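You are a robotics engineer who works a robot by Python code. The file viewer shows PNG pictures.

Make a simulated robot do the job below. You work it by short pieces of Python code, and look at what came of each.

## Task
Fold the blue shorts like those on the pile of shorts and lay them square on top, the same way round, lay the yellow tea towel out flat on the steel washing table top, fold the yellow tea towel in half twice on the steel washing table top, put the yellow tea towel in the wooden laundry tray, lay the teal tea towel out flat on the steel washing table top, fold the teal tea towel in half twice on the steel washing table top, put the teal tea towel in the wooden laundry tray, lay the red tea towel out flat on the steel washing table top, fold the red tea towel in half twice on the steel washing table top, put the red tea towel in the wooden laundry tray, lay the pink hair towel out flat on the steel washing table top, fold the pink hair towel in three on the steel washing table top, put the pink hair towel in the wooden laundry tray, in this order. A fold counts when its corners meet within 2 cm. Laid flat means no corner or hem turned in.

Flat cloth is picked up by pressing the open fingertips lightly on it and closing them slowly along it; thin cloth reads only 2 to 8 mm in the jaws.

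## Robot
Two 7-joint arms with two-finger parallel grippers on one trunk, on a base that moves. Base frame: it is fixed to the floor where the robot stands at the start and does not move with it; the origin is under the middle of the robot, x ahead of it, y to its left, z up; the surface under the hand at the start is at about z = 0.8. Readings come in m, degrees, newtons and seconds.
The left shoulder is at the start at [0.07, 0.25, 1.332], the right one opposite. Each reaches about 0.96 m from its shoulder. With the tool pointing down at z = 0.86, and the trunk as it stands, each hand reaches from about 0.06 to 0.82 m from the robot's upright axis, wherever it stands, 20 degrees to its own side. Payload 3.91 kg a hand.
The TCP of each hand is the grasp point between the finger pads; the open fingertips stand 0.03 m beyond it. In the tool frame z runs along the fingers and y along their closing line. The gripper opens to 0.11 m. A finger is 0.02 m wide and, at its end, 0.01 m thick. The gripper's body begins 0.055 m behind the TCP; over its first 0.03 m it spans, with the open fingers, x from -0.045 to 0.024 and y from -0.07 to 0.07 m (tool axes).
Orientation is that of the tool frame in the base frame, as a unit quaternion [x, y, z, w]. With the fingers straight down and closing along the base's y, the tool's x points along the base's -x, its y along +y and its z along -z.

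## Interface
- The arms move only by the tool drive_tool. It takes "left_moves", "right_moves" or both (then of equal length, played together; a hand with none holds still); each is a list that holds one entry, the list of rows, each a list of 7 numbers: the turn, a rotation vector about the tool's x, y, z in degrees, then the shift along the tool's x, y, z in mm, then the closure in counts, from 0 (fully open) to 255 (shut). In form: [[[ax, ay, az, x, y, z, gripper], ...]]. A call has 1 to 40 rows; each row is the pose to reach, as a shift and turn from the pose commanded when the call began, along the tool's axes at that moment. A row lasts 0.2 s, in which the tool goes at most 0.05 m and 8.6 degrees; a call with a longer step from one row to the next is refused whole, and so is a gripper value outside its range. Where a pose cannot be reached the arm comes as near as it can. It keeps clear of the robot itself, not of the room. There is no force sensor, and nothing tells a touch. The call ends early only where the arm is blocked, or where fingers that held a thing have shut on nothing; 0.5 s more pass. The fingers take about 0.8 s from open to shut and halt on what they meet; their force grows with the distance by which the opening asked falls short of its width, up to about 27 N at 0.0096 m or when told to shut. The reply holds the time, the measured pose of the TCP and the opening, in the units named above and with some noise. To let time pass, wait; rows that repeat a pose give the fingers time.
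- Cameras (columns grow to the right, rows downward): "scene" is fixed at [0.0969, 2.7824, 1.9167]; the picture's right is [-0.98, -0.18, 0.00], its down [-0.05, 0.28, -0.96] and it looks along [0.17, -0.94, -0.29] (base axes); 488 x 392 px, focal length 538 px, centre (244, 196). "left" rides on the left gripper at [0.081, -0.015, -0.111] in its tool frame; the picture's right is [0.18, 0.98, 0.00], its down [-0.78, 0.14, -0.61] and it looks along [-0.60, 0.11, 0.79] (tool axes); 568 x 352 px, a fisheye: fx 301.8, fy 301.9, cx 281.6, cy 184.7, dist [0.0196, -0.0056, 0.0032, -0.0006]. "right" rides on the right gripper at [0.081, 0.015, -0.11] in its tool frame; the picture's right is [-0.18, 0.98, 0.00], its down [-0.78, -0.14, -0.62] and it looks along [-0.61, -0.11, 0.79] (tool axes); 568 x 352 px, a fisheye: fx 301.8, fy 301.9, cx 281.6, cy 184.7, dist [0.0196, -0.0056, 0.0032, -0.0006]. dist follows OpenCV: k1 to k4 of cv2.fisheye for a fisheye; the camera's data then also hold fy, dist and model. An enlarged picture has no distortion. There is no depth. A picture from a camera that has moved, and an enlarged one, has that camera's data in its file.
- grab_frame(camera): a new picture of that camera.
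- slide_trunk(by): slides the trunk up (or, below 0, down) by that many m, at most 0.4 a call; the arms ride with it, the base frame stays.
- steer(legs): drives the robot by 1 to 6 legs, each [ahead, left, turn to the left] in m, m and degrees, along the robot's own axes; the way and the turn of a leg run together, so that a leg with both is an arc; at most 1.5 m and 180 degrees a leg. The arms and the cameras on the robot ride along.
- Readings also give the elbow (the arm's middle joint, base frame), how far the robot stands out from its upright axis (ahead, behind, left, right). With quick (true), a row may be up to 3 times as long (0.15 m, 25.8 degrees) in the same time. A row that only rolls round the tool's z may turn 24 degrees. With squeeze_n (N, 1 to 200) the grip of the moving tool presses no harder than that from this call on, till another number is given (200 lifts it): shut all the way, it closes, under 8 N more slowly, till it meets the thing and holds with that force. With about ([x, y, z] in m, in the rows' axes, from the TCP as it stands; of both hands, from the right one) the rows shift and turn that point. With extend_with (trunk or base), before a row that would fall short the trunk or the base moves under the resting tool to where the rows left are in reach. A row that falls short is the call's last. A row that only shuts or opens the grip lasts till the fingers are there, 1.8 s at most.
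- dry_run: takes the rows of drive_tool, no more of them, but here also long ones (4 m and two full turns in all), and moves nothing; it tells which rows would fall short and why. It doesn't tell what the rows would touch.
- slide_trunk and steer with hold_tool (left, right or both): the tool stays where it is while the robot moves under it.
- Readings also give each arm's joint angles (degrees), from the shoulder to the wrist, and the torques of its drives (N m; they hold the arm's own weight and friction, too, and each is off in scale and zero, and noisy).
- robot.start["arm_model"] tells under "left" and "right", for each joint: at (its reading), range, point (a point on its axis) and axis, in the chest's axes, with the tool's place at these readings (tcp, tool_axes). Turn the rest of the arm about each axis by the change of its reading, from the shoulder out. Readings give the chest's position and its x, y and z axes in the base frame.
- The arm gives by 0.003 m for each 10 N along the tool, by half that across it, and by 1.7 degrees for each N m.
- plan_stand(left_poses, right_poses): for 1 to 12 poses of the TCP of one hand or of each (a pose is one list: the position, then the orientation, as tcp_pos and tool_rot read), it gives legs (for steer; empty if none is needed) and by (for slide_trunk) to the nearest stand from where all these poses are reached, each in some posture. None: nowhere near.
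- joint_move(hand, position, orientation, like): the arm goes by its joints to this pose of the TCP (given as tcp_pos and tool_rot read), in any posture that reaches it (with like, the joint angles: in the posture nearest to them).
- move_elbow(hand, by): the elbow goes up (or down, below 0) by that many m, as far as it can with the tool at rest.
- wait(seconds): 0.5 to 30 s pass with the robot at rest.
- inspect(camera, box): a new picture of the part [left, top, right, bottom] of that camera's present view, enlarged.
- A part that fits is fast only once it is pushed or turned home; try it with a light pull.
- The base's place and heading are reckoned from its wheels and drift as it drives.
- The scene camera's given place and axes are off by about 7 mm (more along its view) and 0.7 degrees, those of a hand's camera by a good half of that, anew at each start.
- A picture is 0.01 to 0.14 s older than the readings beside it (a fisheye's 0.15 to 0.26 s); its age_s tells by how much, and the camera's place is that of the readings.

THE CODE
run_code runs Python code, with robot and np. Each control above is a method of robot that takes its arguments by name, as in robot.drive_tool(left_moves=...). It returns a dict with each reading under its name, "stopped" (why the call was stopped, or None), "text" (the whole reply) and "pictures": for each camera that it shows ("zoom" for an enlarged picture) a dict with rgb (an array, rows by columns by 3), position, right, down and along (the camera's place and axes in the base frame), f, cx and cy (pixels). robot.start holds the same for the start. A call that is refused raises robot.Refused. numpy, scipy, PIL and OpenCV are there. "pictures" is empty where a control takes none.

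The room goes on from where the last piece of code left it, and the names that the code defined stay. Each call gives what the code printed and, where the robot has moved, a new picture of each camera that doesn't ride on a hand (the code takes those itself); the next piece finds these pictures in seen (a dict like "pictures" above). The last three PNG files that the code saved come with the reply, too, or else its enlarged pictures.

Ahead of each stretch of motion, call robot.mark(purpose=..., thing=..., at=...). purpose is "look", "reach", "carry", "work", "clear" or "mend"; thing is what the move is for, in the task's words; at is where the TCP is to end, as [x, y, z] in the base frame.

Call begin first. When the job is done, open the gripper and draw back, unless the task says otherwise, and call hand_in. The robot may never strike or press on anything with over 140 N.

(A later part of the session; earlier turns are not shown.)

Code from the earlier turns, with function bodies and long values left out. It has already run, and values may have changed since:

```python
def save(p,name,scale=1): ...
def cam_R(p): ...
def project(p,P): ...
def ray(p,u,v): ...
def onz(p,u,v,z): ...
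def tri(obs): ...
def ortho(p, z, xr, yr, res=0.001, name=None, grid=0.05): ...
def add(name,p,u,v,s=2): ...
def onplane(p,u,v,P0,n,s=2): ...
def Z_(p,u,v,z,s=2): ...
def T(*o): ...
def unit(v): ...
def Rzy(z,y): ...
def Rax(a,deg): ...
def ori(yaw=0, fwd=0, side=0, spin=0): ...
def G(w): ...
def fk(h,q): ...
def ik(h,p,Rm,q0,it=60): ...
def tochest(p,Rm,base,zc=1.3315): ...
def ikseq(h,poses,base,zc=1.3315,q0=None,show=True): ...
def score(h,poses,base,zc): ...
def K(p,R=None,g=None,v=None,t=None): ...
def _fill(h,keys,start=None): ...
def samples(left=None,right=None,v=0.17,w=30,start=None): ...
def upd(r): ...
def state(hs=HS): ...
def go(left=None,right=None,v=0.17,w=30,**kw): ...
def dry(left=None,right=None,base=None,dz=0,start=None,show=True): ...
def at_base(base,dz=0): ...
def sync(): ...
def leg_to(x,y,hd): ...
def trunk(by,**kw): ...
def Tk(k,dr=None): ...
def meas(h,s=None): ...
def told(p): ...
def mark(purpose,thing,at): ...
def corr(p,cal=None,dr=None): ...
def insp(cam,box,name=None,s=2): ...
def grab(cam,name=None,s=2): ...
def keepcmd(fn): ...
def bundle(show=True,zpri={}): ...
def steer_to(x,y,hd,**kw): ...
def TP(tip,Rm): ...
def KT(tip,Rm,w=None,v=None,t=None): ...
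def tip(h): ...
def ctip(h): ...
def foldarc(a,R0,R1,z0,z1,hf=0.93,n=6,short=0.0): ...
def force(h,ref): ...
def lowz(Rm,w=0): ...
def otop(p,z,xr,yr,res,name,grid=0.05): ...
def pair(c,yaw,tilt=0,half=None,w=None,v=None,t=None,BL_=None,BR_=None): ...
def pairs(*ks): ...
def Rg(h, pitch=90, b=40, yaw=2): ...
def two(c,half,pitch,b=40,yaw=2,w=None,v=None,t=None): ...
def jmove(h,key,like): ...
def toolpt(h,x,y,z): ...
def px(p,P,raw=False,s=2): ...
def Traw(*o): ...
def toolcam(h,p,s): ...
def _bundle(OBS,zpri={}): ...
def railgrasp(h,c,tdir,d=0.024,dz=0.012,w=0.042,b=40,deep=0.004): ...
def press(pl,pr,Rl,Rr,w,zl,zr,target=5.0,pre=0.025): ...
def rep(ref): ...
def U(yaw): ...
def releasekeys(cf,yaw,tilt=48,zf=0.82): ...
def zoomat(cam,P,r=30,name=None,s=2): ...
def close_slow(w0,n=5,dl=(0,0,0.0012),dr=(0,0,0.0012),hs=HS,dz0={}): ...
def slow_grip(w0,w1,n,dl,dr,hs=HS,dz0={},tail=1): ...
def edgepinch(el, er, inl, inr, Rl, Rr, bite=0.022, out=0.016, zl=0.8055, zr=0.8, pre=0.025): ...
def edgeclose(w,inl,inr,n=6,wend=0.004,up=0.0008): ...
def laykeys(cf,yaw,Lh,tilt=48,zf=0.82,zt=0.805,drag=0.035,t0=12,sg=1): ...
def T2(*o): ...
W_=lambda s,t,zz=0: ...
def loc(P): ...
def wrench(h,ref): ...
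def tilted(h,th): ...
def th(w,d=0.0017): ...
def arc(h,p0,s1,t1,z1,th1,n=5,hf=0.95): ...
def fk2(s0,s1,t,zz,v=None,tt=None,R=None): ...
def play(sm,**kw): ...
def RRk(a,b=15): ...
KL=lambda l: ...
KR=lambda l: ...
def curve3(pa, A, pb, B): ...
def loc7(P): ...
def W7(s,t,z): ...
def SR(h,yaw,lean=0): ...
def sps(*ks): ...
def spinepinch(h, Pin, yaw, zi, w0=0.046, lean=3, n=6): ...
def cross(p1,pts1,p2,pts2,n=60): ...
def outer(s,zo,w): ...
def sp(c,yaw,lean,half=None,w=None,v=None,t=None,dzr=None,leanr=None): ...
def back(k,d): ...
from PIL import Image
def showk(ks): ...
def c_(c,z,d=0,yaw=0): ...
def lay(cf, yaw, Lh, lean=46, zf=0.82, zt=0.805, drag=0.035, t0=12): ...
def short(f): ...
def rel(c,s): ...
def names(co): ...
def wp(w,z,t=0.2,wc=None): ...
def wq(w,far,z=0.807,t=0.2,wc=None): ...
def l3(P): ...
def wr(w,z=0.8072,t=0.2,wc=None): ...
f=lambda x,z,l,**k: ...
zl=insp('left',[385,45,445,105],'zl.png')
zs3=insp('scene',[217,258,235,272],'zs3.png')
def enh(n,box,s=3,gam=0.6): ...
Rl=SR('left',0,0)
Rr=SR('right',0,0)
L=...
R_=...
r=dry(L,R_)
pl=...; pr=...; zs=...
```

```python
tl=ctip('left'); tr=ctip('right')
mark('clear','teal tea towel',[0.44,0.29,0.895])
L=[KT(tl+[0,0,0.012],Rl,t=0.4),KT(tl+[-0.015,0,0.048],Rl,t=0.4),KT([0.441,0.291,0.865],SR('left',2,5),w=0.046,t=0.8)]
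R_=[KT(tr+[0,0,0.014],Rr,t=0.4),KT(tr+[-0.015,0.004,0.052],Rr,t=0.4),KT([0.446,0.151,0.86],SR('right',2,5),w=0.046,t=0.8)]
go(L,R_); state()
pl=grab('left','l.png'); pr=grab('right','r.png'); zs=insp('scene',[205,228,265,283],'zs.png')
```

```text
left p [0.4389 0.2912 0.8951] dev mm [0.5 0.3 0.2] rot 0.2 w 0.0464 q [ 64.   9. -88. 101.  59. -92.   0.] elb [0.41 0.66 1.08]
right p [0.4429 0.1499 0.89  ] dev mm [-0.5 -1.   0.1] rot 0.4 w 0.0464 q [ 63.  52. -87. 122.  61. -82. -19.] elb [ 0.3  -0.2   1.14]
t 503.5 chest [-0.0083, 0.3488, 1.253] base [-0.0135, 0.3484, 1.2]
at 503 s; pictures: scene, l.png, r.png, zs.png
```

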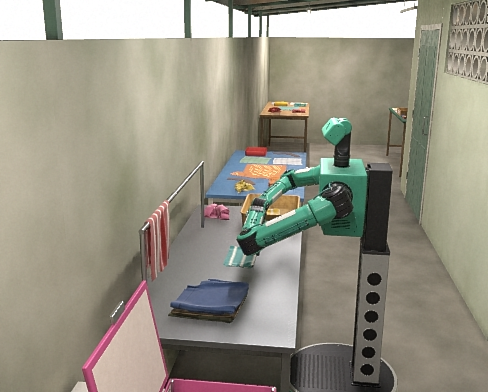

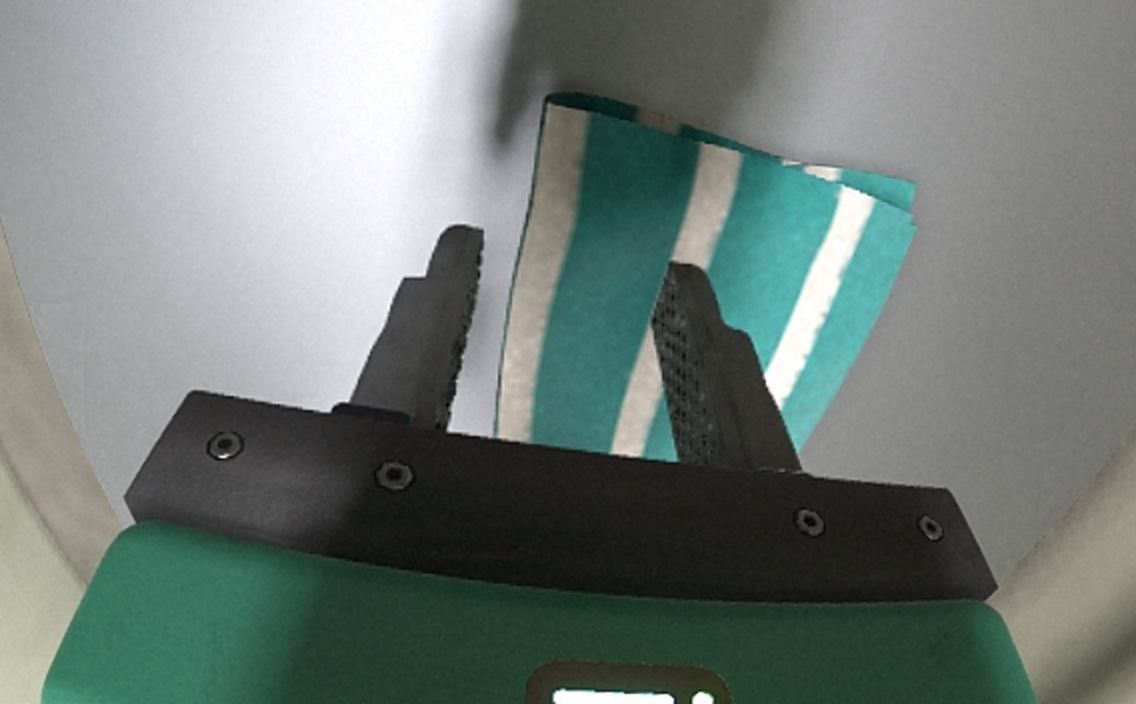

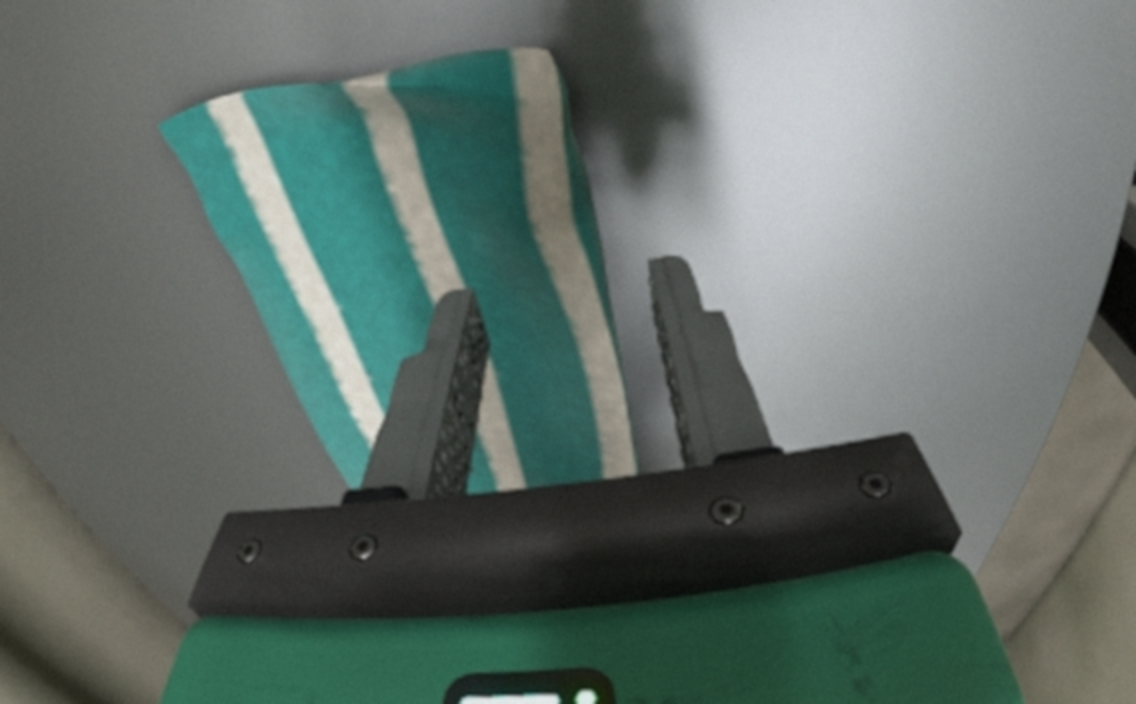

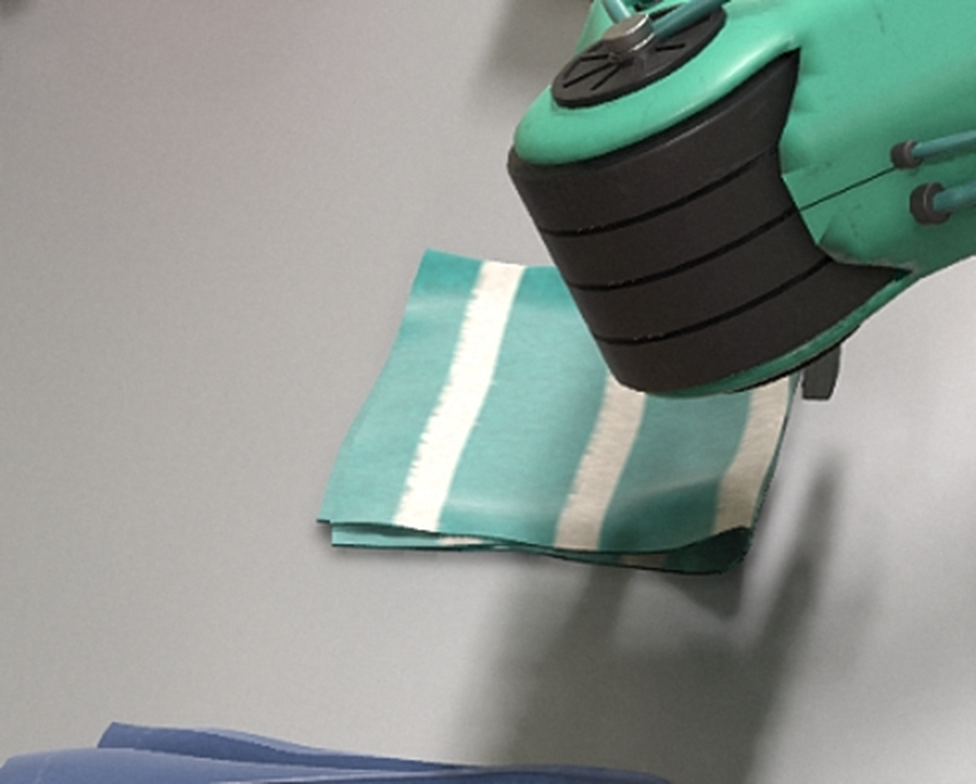

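```python
import time
zl=insp('left',[420,65,480,125],'zl.png')
print('top closed',T((pr,160,126),(zs,427,250)))
print('spine R',[np.round(Z_(pr,*a_,0.812),4) for a_ in [(552,55),(570,110),(592,200),(612,310),(637,470)]])
print('spine L',[np.round(Z_(pl,*a_,0.817),4) for a_ in [(545,100),(528,210),(510,310),(497,435)]])
time.sleep(1.2)
```

```text
top closed (array([0.5994, 0.0811, 0.8157]), [0.0022, 0.0022])
spine R [array([0.4467, 0.0901, 0.812 ]), array([0.4437, 0.1085, 0.812 ]), array([0.4407, 0.1401, 0.812 ]), array([0.4384, 0.1845, 0.812 ]), array([0.4346, 0.2728, 0.812 ])]
spine L [array([0.4295, 0.3241, 0.817 ]), array([0.4312, 0.2867, 0.817 ]), array([0.4316, 0.247 , 0.817 ]), array([0.4358, 0.1837, 0.817 ])]
at 503 s; pictures: zl.png
```

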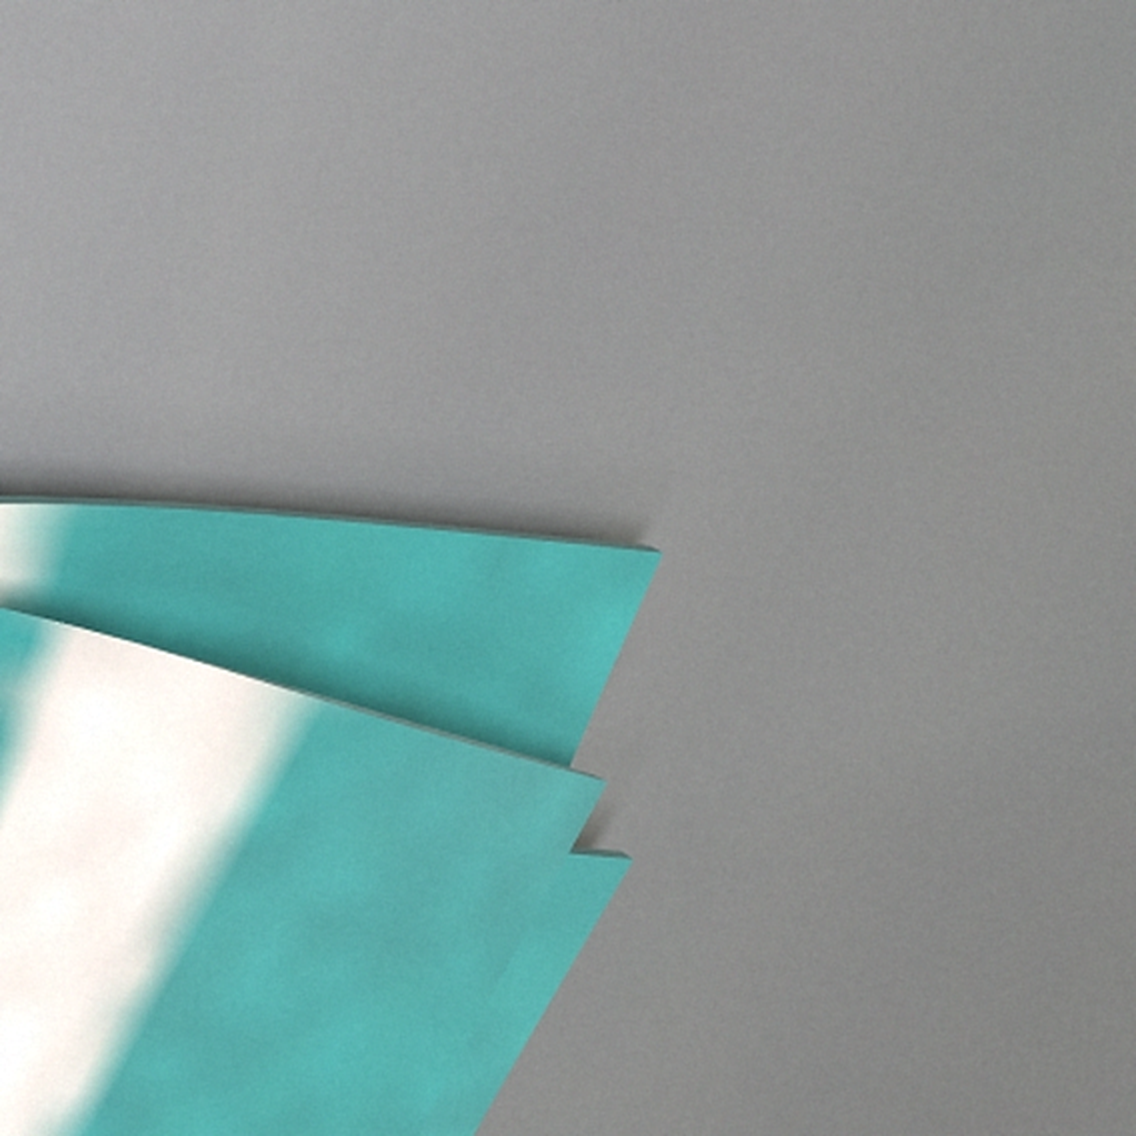

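```python
Q={}
for n,a_,zz in [('L2',(660,551),0.808),('L4',(606,779),0.8115),('L3',(632,857),0.81)]: Q[n]=Z_(zl,*a_,zz); print(n,np.round(Q[n],4))
print([round(float(np.linalg.norm(Q[i]-Q[j])),4) for i,j in [('L2','L3'),('L2','L4'),('L3','L4')]])
za=insp('left',[375,65,435,100],'za.png')
```

```text
L2 [0.5788 0.3275 0.808 ]
L4 [0.5811 0.3157 0.8115]
L3 [0.5871 0.3112 0.81  ]
[0.0184, 0.0125, 0.0077]
at 503 s; pictures: za.png
```

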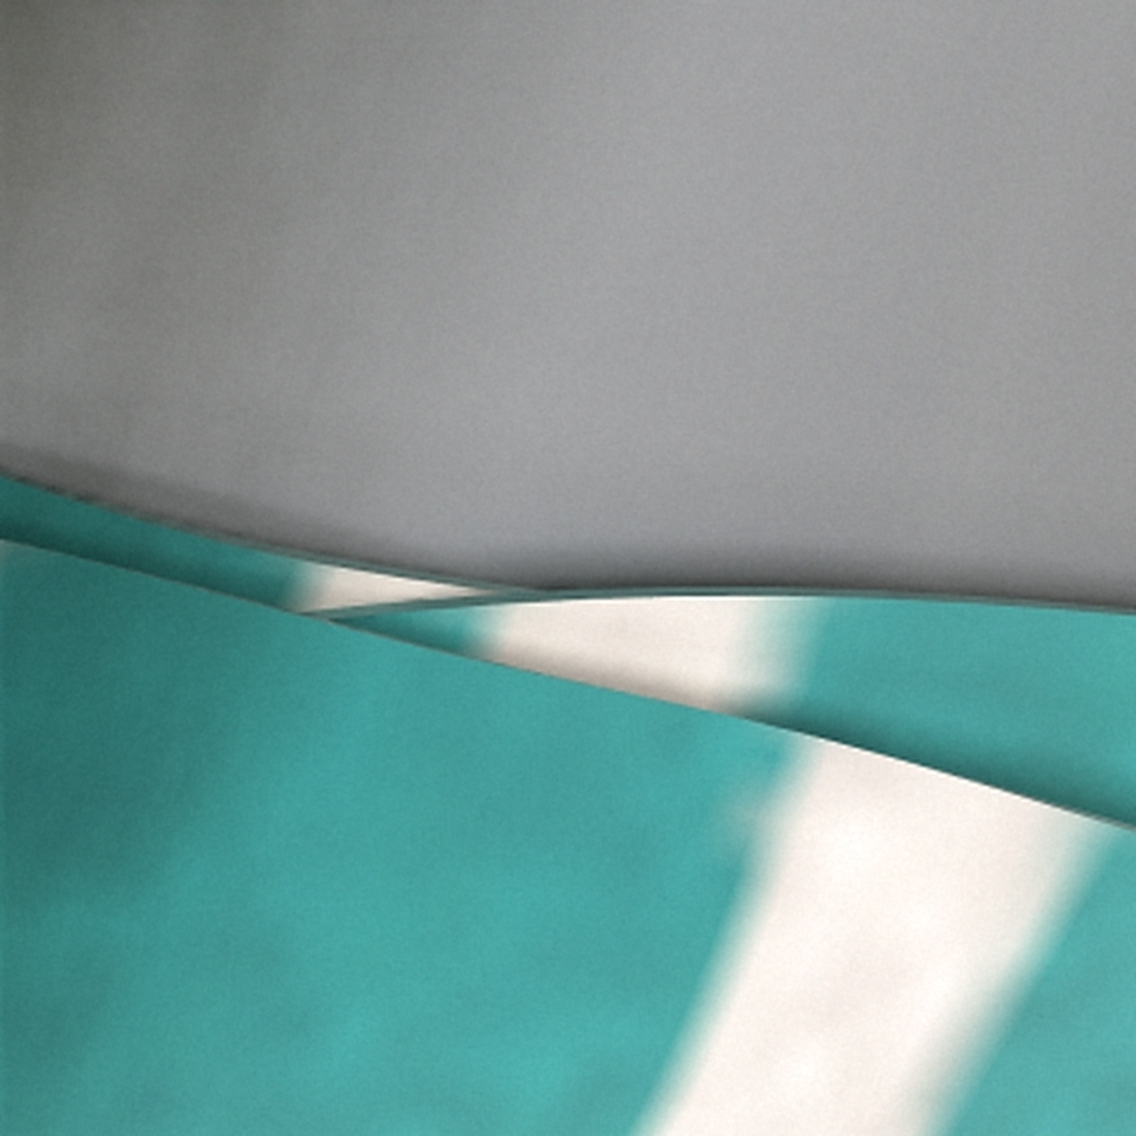

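```python
print('L2 edge',np.round(Z_(zl,570,768,0.808),4),'L3 edge',np.round(Z_(zl,475,1136,0.81),4),'L4 edge',np.round(Z_(zl,570,850,0.8115),4))
for a_ in [(900,255),(870,320),(835,390),(805,440)]: print(np.round(Z_(pl,*a_,0.811),4))
for a_ in [(205,210),(240,270),(290,380),(345,480)]: print('R',np.round(Z_(pr,*a_,0.806),4))
otop(pl,0.81,(0.50,0.62),(0.22,0.35),0.00015,'o1.png',grid=0.01)
```

```text
L2 edge [0.5815 0.315  0.808 ] L3 edge [0.5887 0.2928 0.81  ] L4 edge [0.5816 0.3114 0.8115]
[0.5841 0.2973 0.811 ]
[0.5858 0.2645 0.811 ]
[0.588  0.2245 0.811 ]
[0.5878 0.1915 0.811 ]
R [0.5989 0.1222 0.806 ]
R [0.5937 0.1523 0.806 ]
R [0.5944 0.2135 0.806 ]
R [0.5931 0.2847 0.806 ]
at 503 s; pictures: o1.png
```

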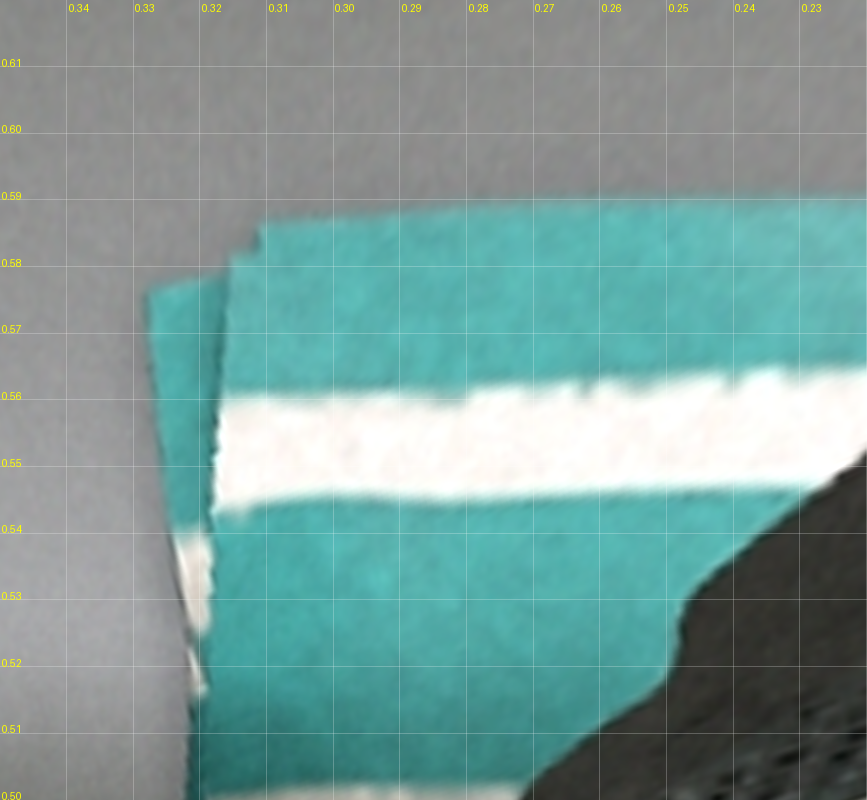

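```python
Rl=SR('left',2,-6); e2=U(2); w_=0.046
def inner(x,y,z): return np.array([x,y,z])-e2*(w_/2+0.005)+[0,0,(w_/2+0.005)*np.sin(np.radians(6))]
mark('work','teal tea towel',inner(0.434,0.298,0.84))
L=[KT(inner(0.444,0.298,0.832),Rl,t=0.6),KT(inner(0.443,0.298,0.821),Rl,t=0.4),KT(inner(0.438,0.298,0.814),Rl,t=0.4),KT(inner(0.433,0.298,0.8085),Rl,t=0.4),
   KT(inner(0.433,0.298,0.815),Rl,t=0.6),KT([0.432,0.292,0.858],SR('left',2,5),t=0.6)]
go(L,None); state()
pl=grab('left','l.png'); zl=insp('left',[395,60,485,130],'zl.png'); zs=insp('scene',[217,250,255,274],'zs.png')
```

```text
left p [0.4294 0.2923 0.8881] dev mm [0.1 0.4 0.2] rot 0.3 w 0.0464 q [ 64.  10. -89. 102.  58. -92.   2.] elb [0.41 0.66 1.08]
right p [0.4433 0.15   0.89  ] dev mm [-0.1 -0.9  0.1] rot 0.3 w 0.0464 q [ 63.  52. -87. 122.  61. -82. -19.] elb [ 0.3  -0.2   1.13]
t 507.0 chest [-0.0079, 0.3488, 1.2518] base [-0.0135, 0.3484, 1.2]
at 507 s; pictures: scene, l.png, zl.png, zs.png
```

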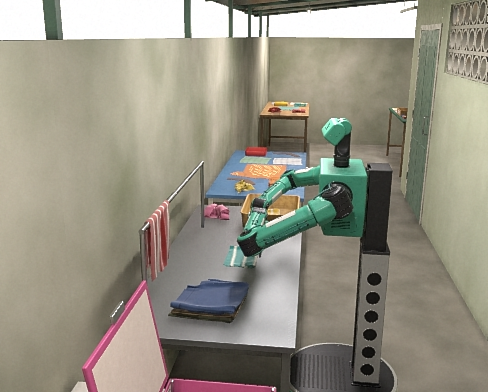

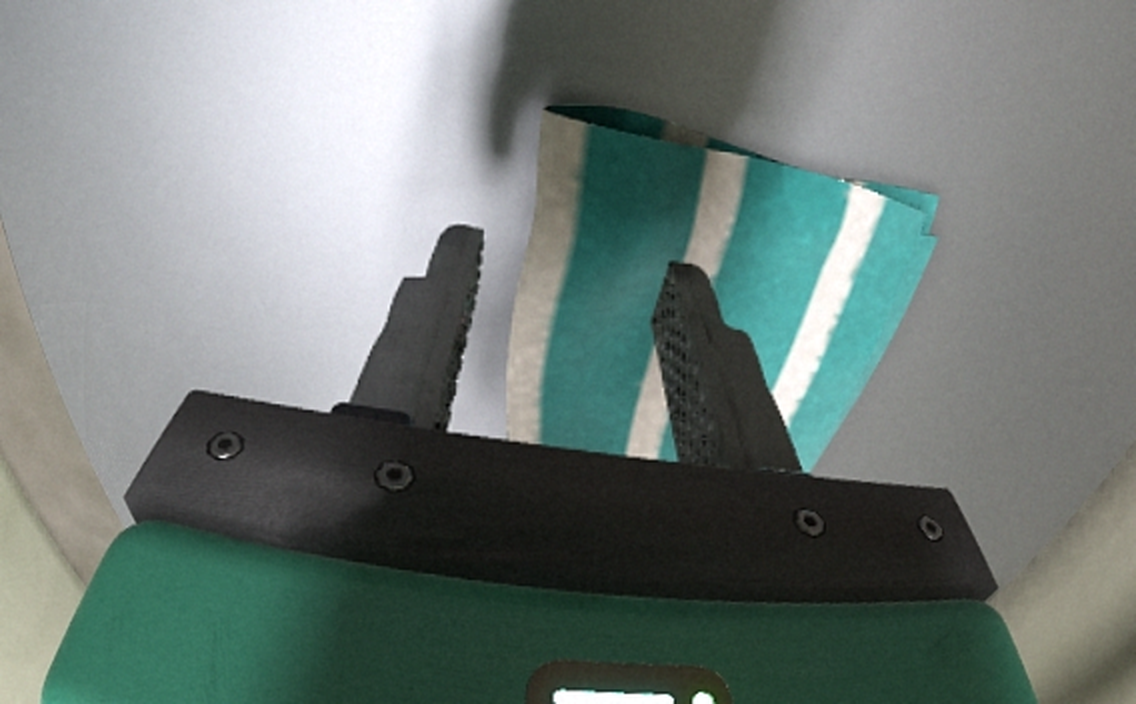

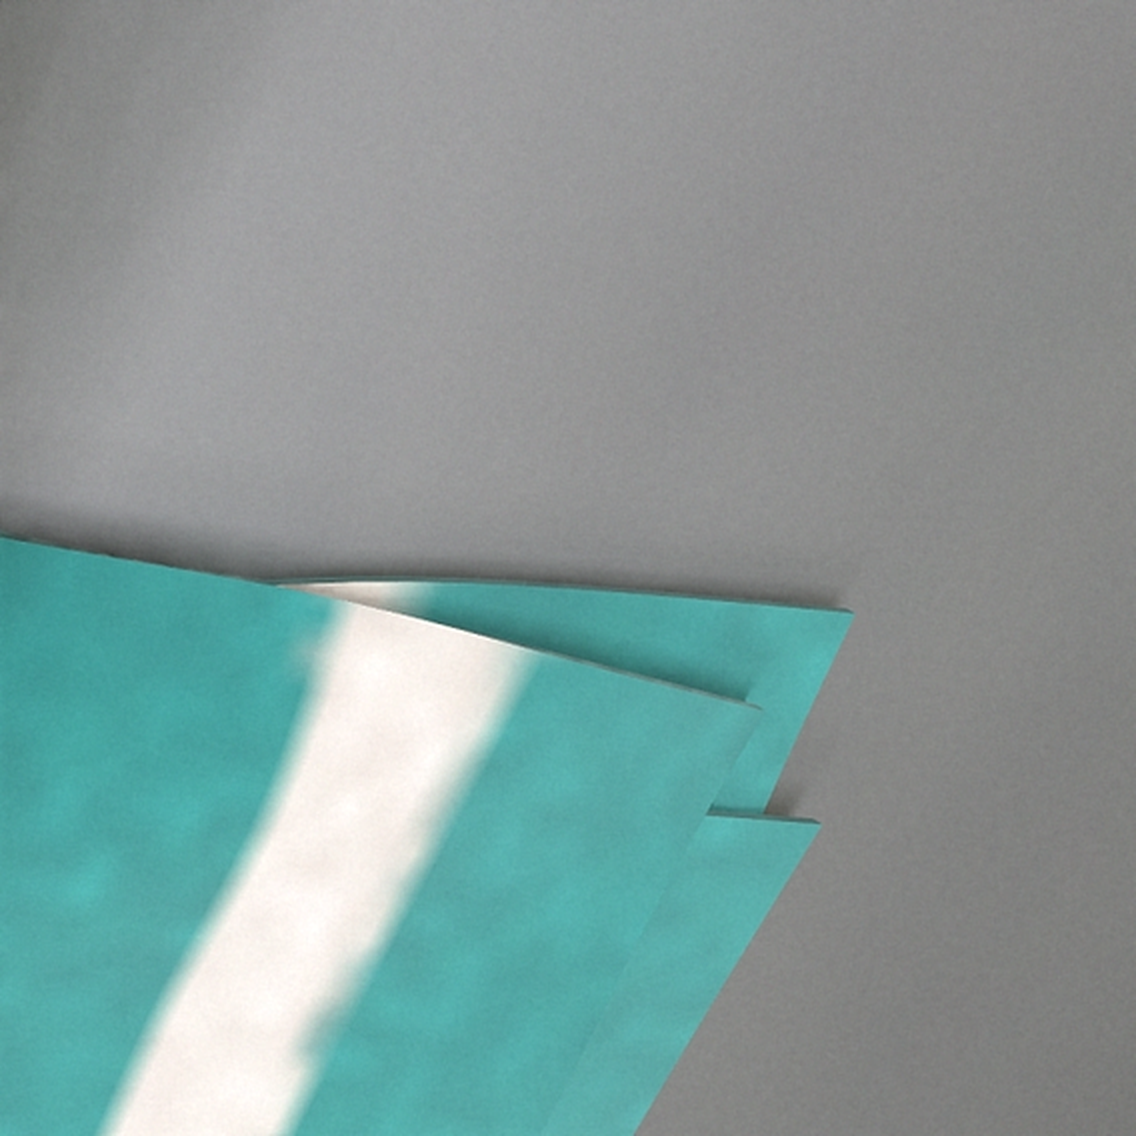

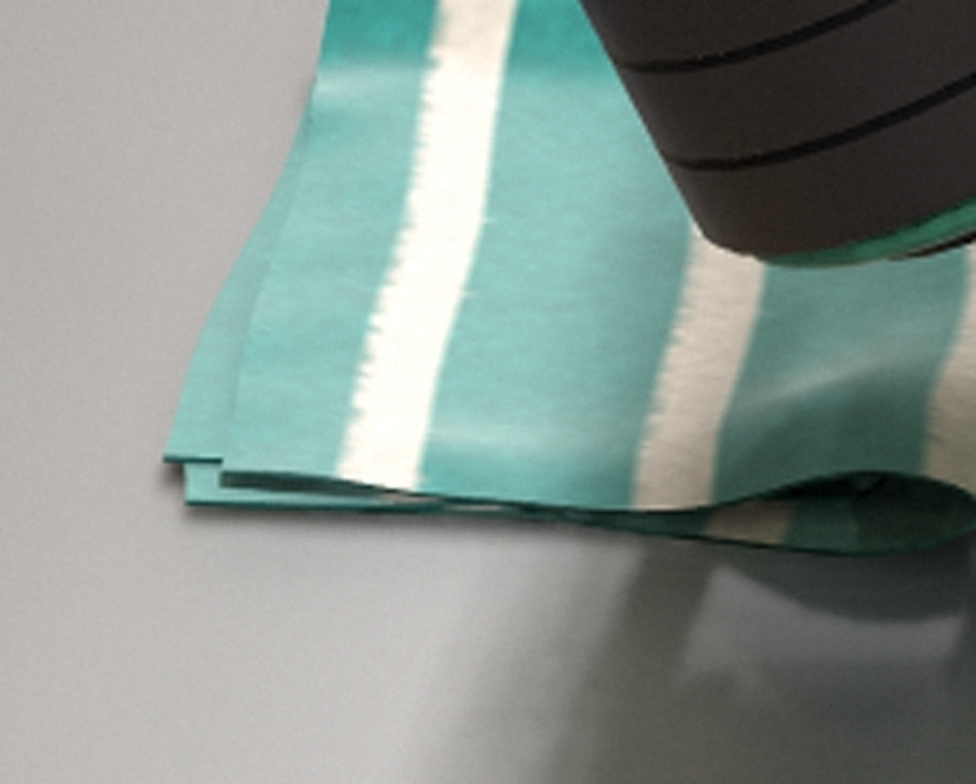

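```python
for n,a_,zz in [('L2',(852,612),0.808),('L4',(762,709),0.8115),('L3',(820,823),0.81),('L4e',(550,1130),0.8115),('L3e',(635,1136),0.81)]: Q[n]=Z_(zl,*a_,zz); print(n,np.round(Q[n],4))
yn=-62; Rn=SR('left',yn,-1.2); PA=np.array([0.574,0.3235,0])+(Q['L2']-[0.5788,0.3275,0.808])*[1,1,0]
def nd(w,z): return PA+U(yn)*w/2+[0,0,z]
L=[KT([0.51,0.30,0.865],SR('left',-25,2),w=0.04),KT(nd(0.032,0.835),Rn,w=0.032),KT(nd(0.032,0.818),Rn,t=0.4)]
r=dry(L,None)
mark('work','teal tea towel',nd(0.032,0.838))
go(L,None,w=45); state()
pl=grab('left'); zl=insp('left',[215,60,365,190],'zl.png')
```

```text
L2 [0.5782 0.3278 0.808 ]
L4 [0.5727 0.3202 0.8115]
L3 [0.5859 0.3119 0.81  ]
L4e [0.5788 0.2816 0.8115]
L3e [0.5889 0.2816 0.81  ]
13 rows: every row is in reach
left p [0.5812 0.3089 0.848 ] dev mm [-0.  -0.2  0. ] rot 0.2 w 0.0316 q [ 70.   5. -93.  70.  72. -80. -86.] elb [0.43 0.62 1.11]
right p [0.4434 0.1499 0.8901] dev mm [-0.  -1.   0.2] rot 0.4 w 0.0464 q [ 63.  52. -87. 122.  61. -82. -19.] elb [ 0.3  -0.2   1.13]
t 509.3 chest [-0.0074, 0.3486, 1.2515] base [-0.0135, 0.3484, 1.2]
at 509 s; pictures: scene, zl.png
```

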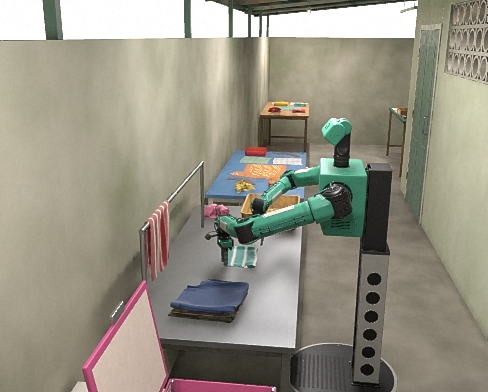

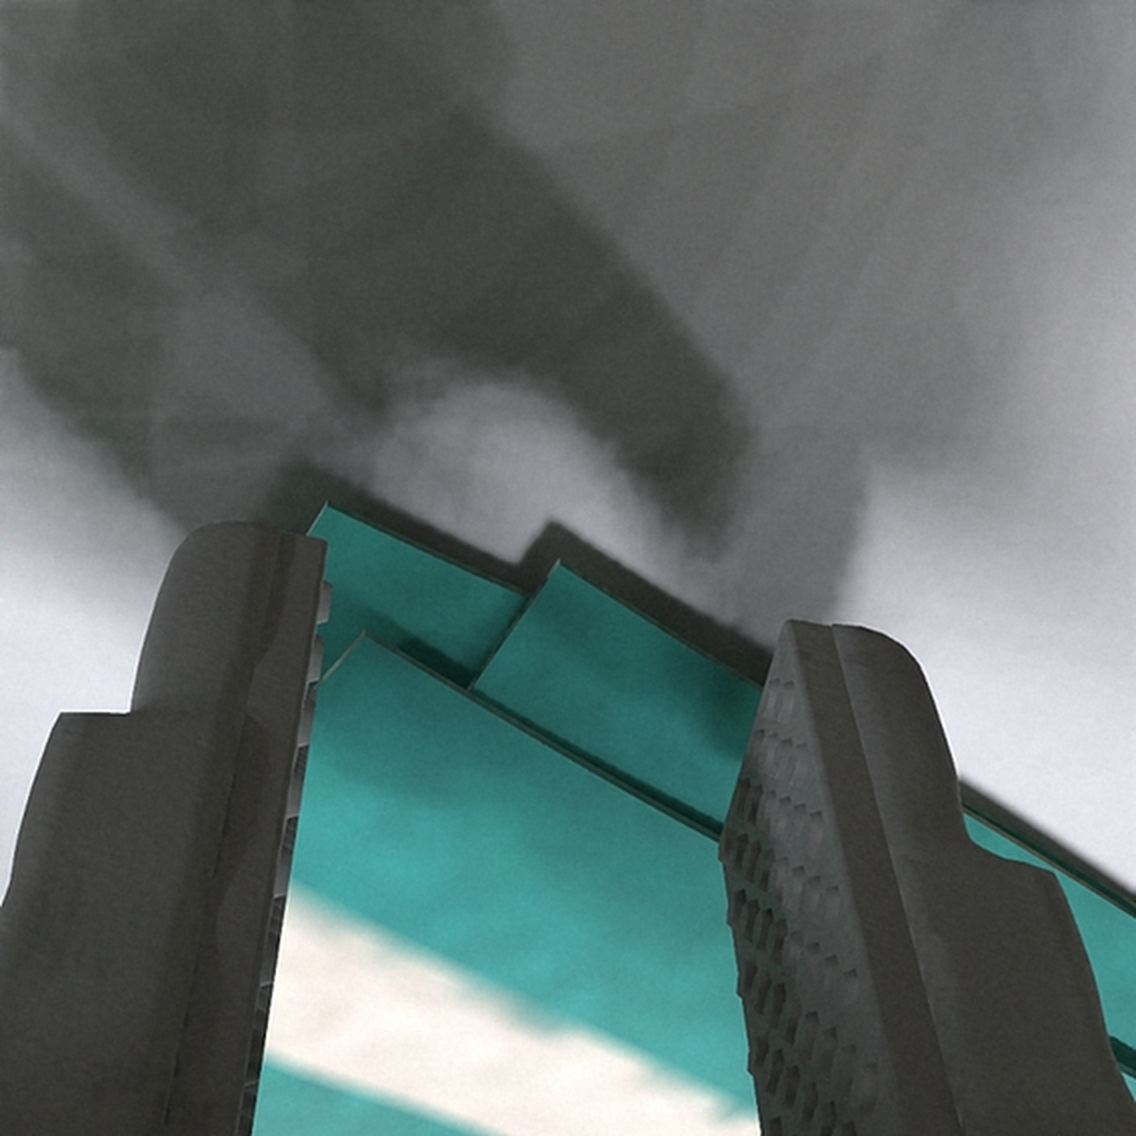

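```python
state()
pl=grab('left','l.png')
```

```text
left p [0.5812 0.3089 0.848 ] dev mm [-0.  -0.2  0. ] rot 0.2 w 0.0316 q [ 70.   5. -93.  70.  72. -80. -86.] elb [0.43 0.62 1.11]
right p [0.4434 0.1499 0.8901] dev mm [-0.  -1.   0.2] rot 0.4 w 0.0464 q [ 63.  52. -87. 122.  61. -82. -19.] elb [ 0.3  -0.2   1.13]
t 509.3 chest [-0.0074, 0.3486, 1.2515] base [-0.0135, 0.3484, 1.2]
at 509 s; pictures: l.png
```

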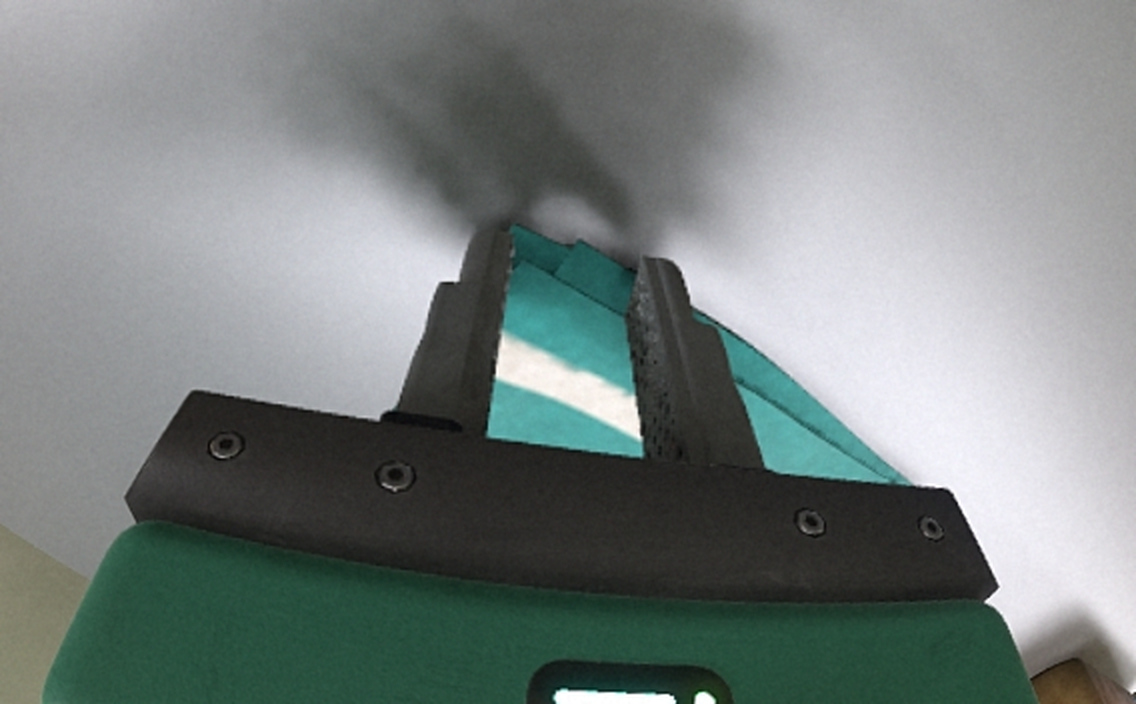

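```python
mark('mend','teal tea towel',nd(0.02,0.8068)+[0,0,0.03])
go([KT(nd(0.032,0.811),Rn,w=0.032,t=0.2),KT(nd(0.032,0.8068),Rn,w=0.032,t=0.4),
    KT(nd(0.026,0.8068),Rn,w=0.026,t=0.2),KT(nd(0.020,0.8068),Rn,w=0.020,t=0.2),KT(nd(0.020,0.8072),Rn,w=0.020,t=0.4)])
state()
pl=grab('left','l.png')
pz=insp('left',[200,70,380,200],'z.png')
```

```text
left p [0.5793 0.3144 0.8397] dev mm [ 0.9 -0.1  2.5] rot 0.2 w 0.0203 q [ 69.   5. -93.  70.  72. -80. -86.] elb [0.42 0.63 1.11]
right p [0.4432 0.1499 0.89  ] dev mm [-0.2 -1.   0.1] rot 0.3 w 0.0464 q [ 63.  52. -87. 122.  61. -82. -19.] elb [ 0.3  -0.2   1.13]
t 510.8 chest [-0.0079, 0.3485, 1.2515] base [-0.0135, 0.3484, 1.2]
at 511 s; pictures: scene, l.png, z.png
```

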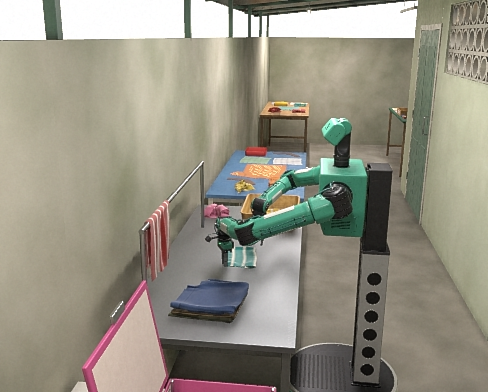

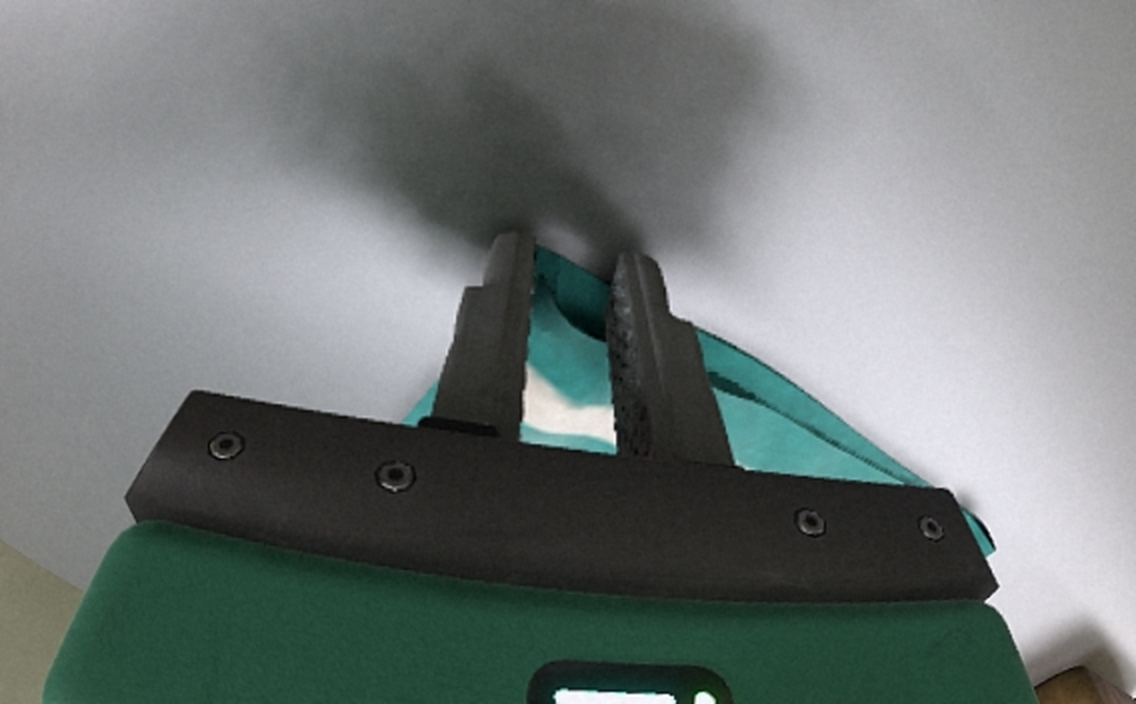

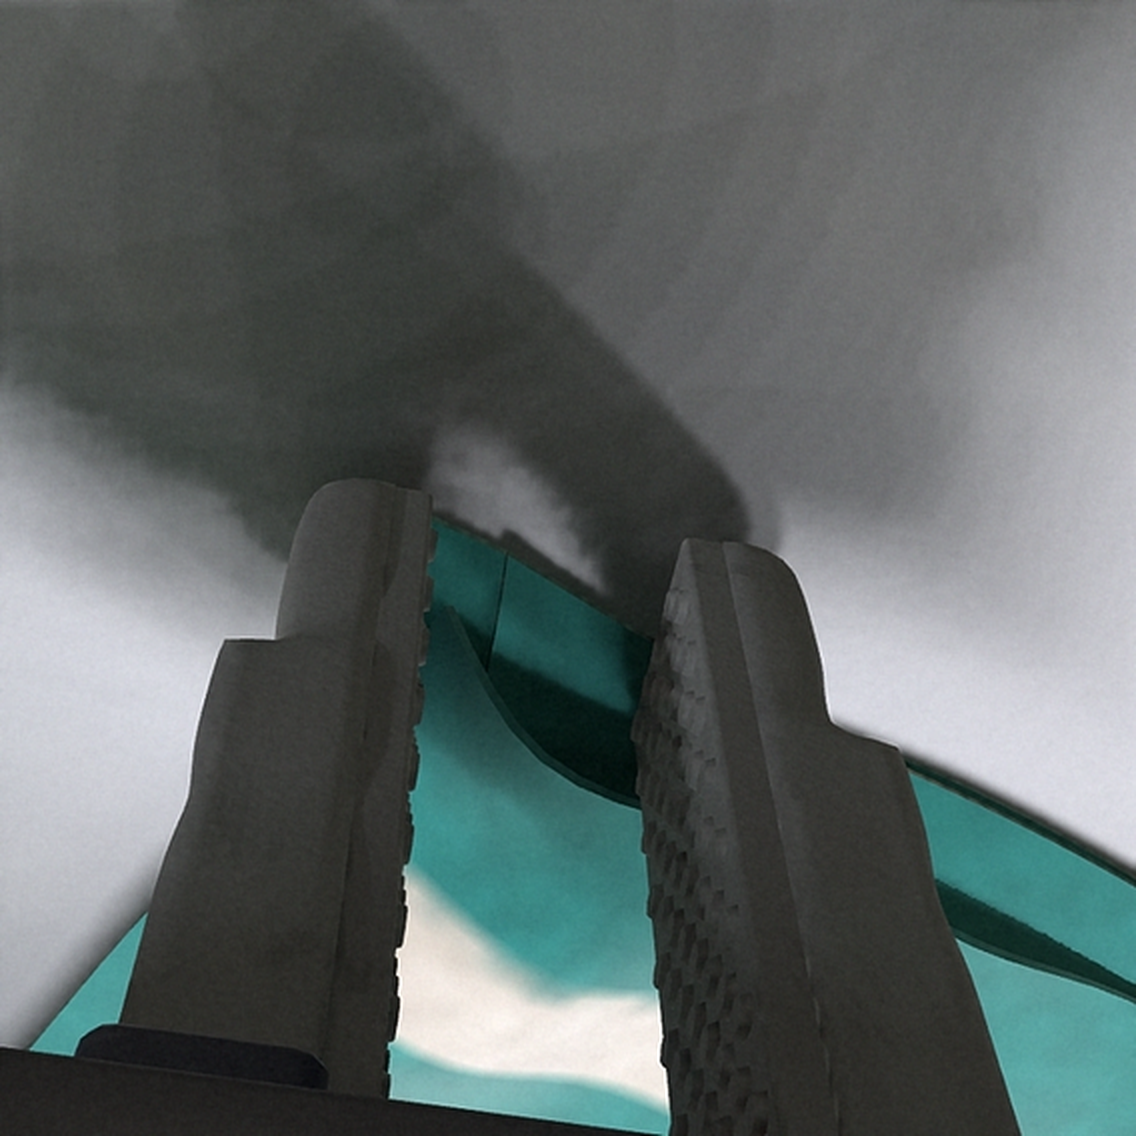

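```python
mark('reach','teal tea towel',[0.44,0.285,0.89])
go([KT(nd(0.020,0.820),Rn,w=0.020,t=0.4),KT(nd(0.020,0.845),Rn,w=0.024,t=0.4)])
pl0=grab('left','l0.png')
go([KT([0.50,0.295,0.865],SR('left',-25,2),w=0.045),KT([0.44,0.285,0.86],SR('left',2,4),w=0.056)],w=45)
state()
pl=grab('left','l.png')
otop(pl,0.81,(0.38,0.66),(0.05,0.38),0.0004,'o.png',0.02)
```

```text
left p [0.4382 0.2848 0.8897] dev mm [ 0.3 -0.1 -0.2] rot 0.3 w 0.0562 q [ 64.   9. -89. 100.  60. -91.   1.] elb [0.41 0.65 1.08]
right p [0.4432 0.1498 0.89  ] dev mm [-0.2 -1.1  0.1] rot 0.3 w 0.0464 q [ 63.  52. -87. 122.  61. -82. -19.] elb [ 0.3  -0.2   1.13]
t 513.9 chest [-0.0082, 0.3487, 1.2524] base [-0.0135, 0.3484, 1.2]
at 514 s; pictures: scene, l0.png, l.png, o.png
```

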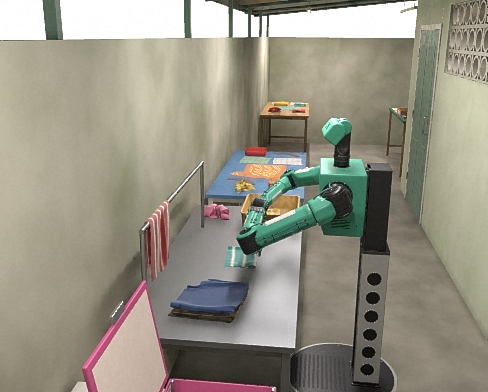

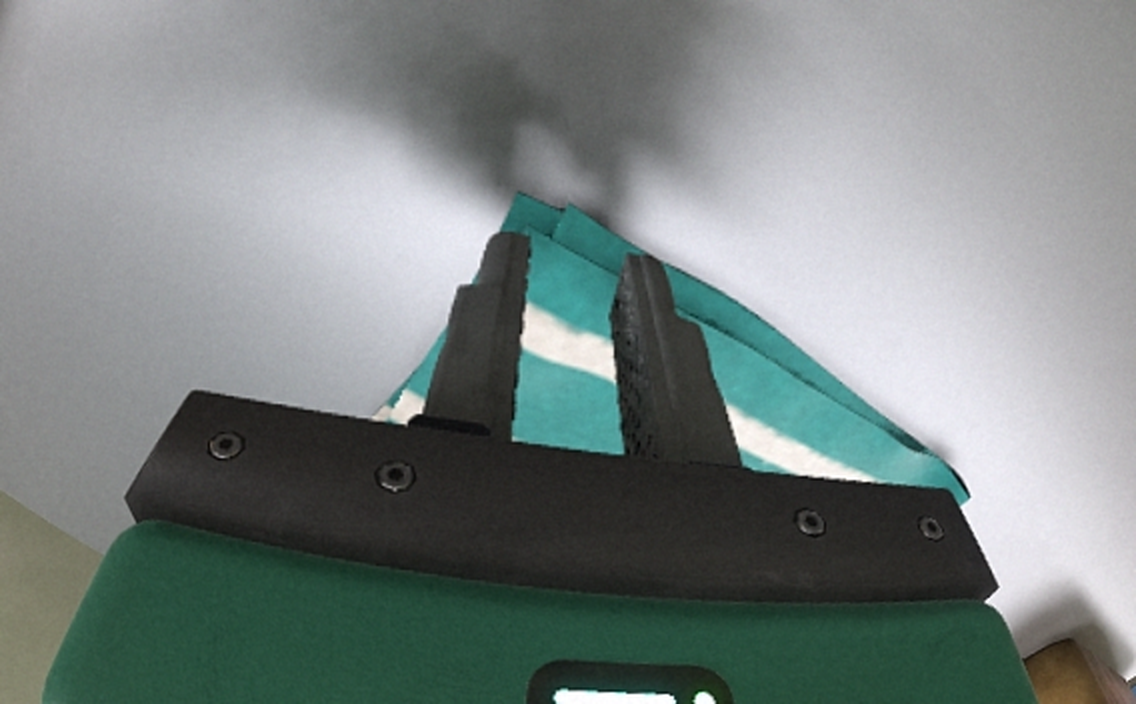

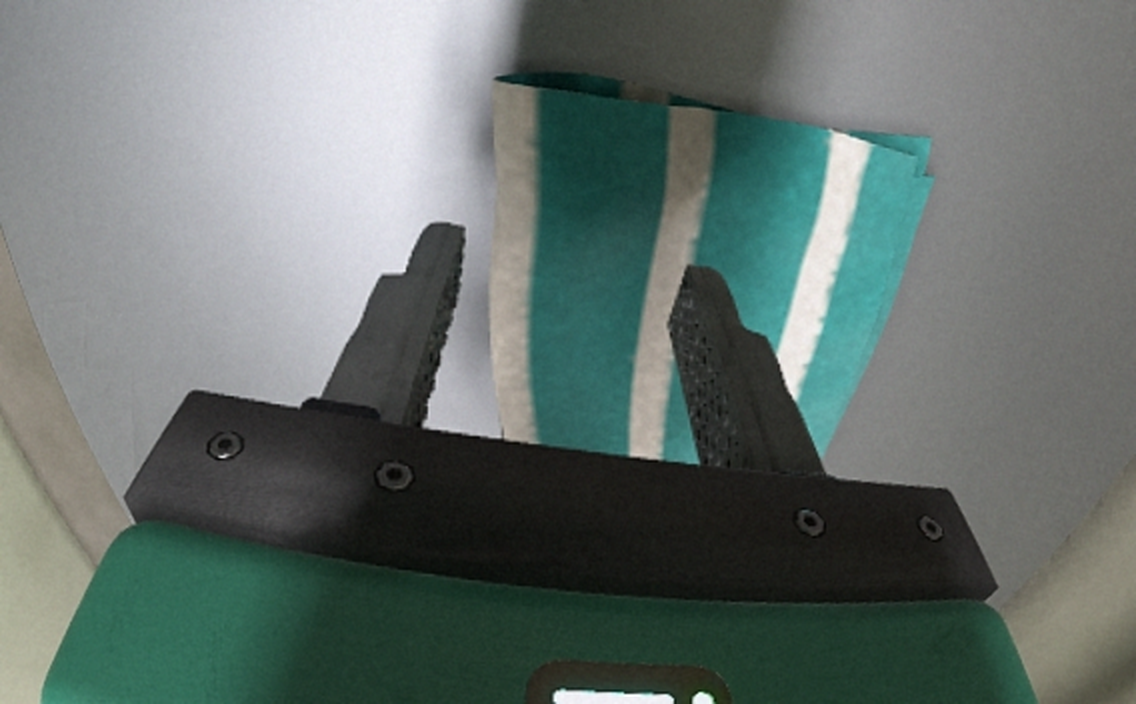

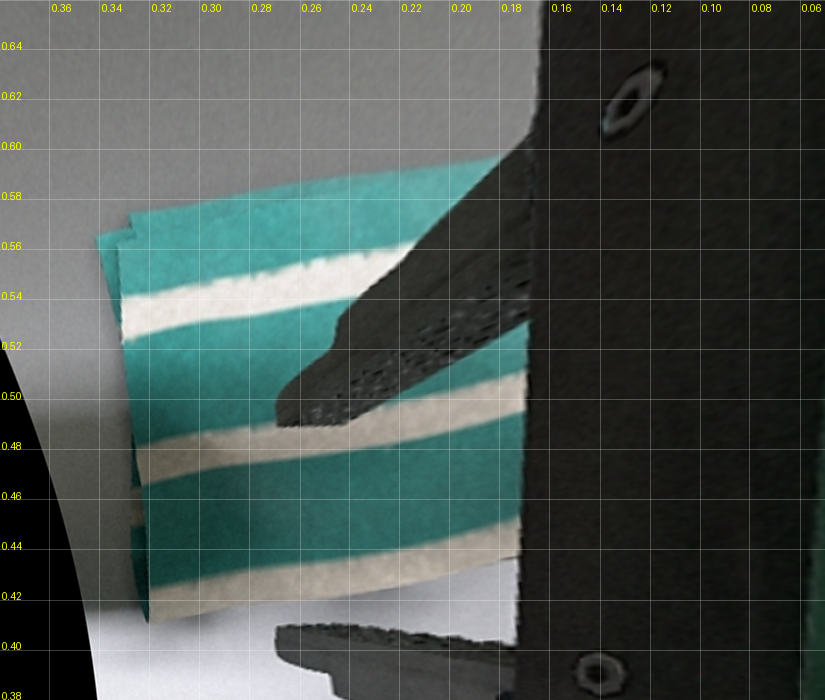

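```python
for n,a,b in [('L2',(519,191),(932,138)),('L3',(568,203),(935,177)),('L4',(526,228),(916,155))]:
    print(n,Z_(pl0,*a,0.809).round(4),Z_(pl,*b,0.809).round(4),T((pl0,*a),(pl,*b)))
pr=grab('right','r.png')
otop(pr,0.806,(0.38,0.66),(0.05,0.38),0.0004,'o.png',0.02)
pz=insp('left',[230,20,480,120],'z.png')
```

```text
L2 [0.5738 0.3343 0.809 ] [0.5667 0.342  0.809 ] (array([0.5718, 0.3375, 0.8036]), [0.004, 0.004])
L3 [0.5799 0.3201 0.809 ] [0.576  0.3284 0.809 ] (array([0.5792, 0.3238, 0.8065]), [0.0041, 0.0041])
L4 [0.565  0.3252 0.809 ] [0.5629 0.3335 0.809 ] (array([0.5646, 0.3292, 0.8079]), [0.0042, 0.0042])
at 514 s; pictures: r.png, o.png, z.png
```

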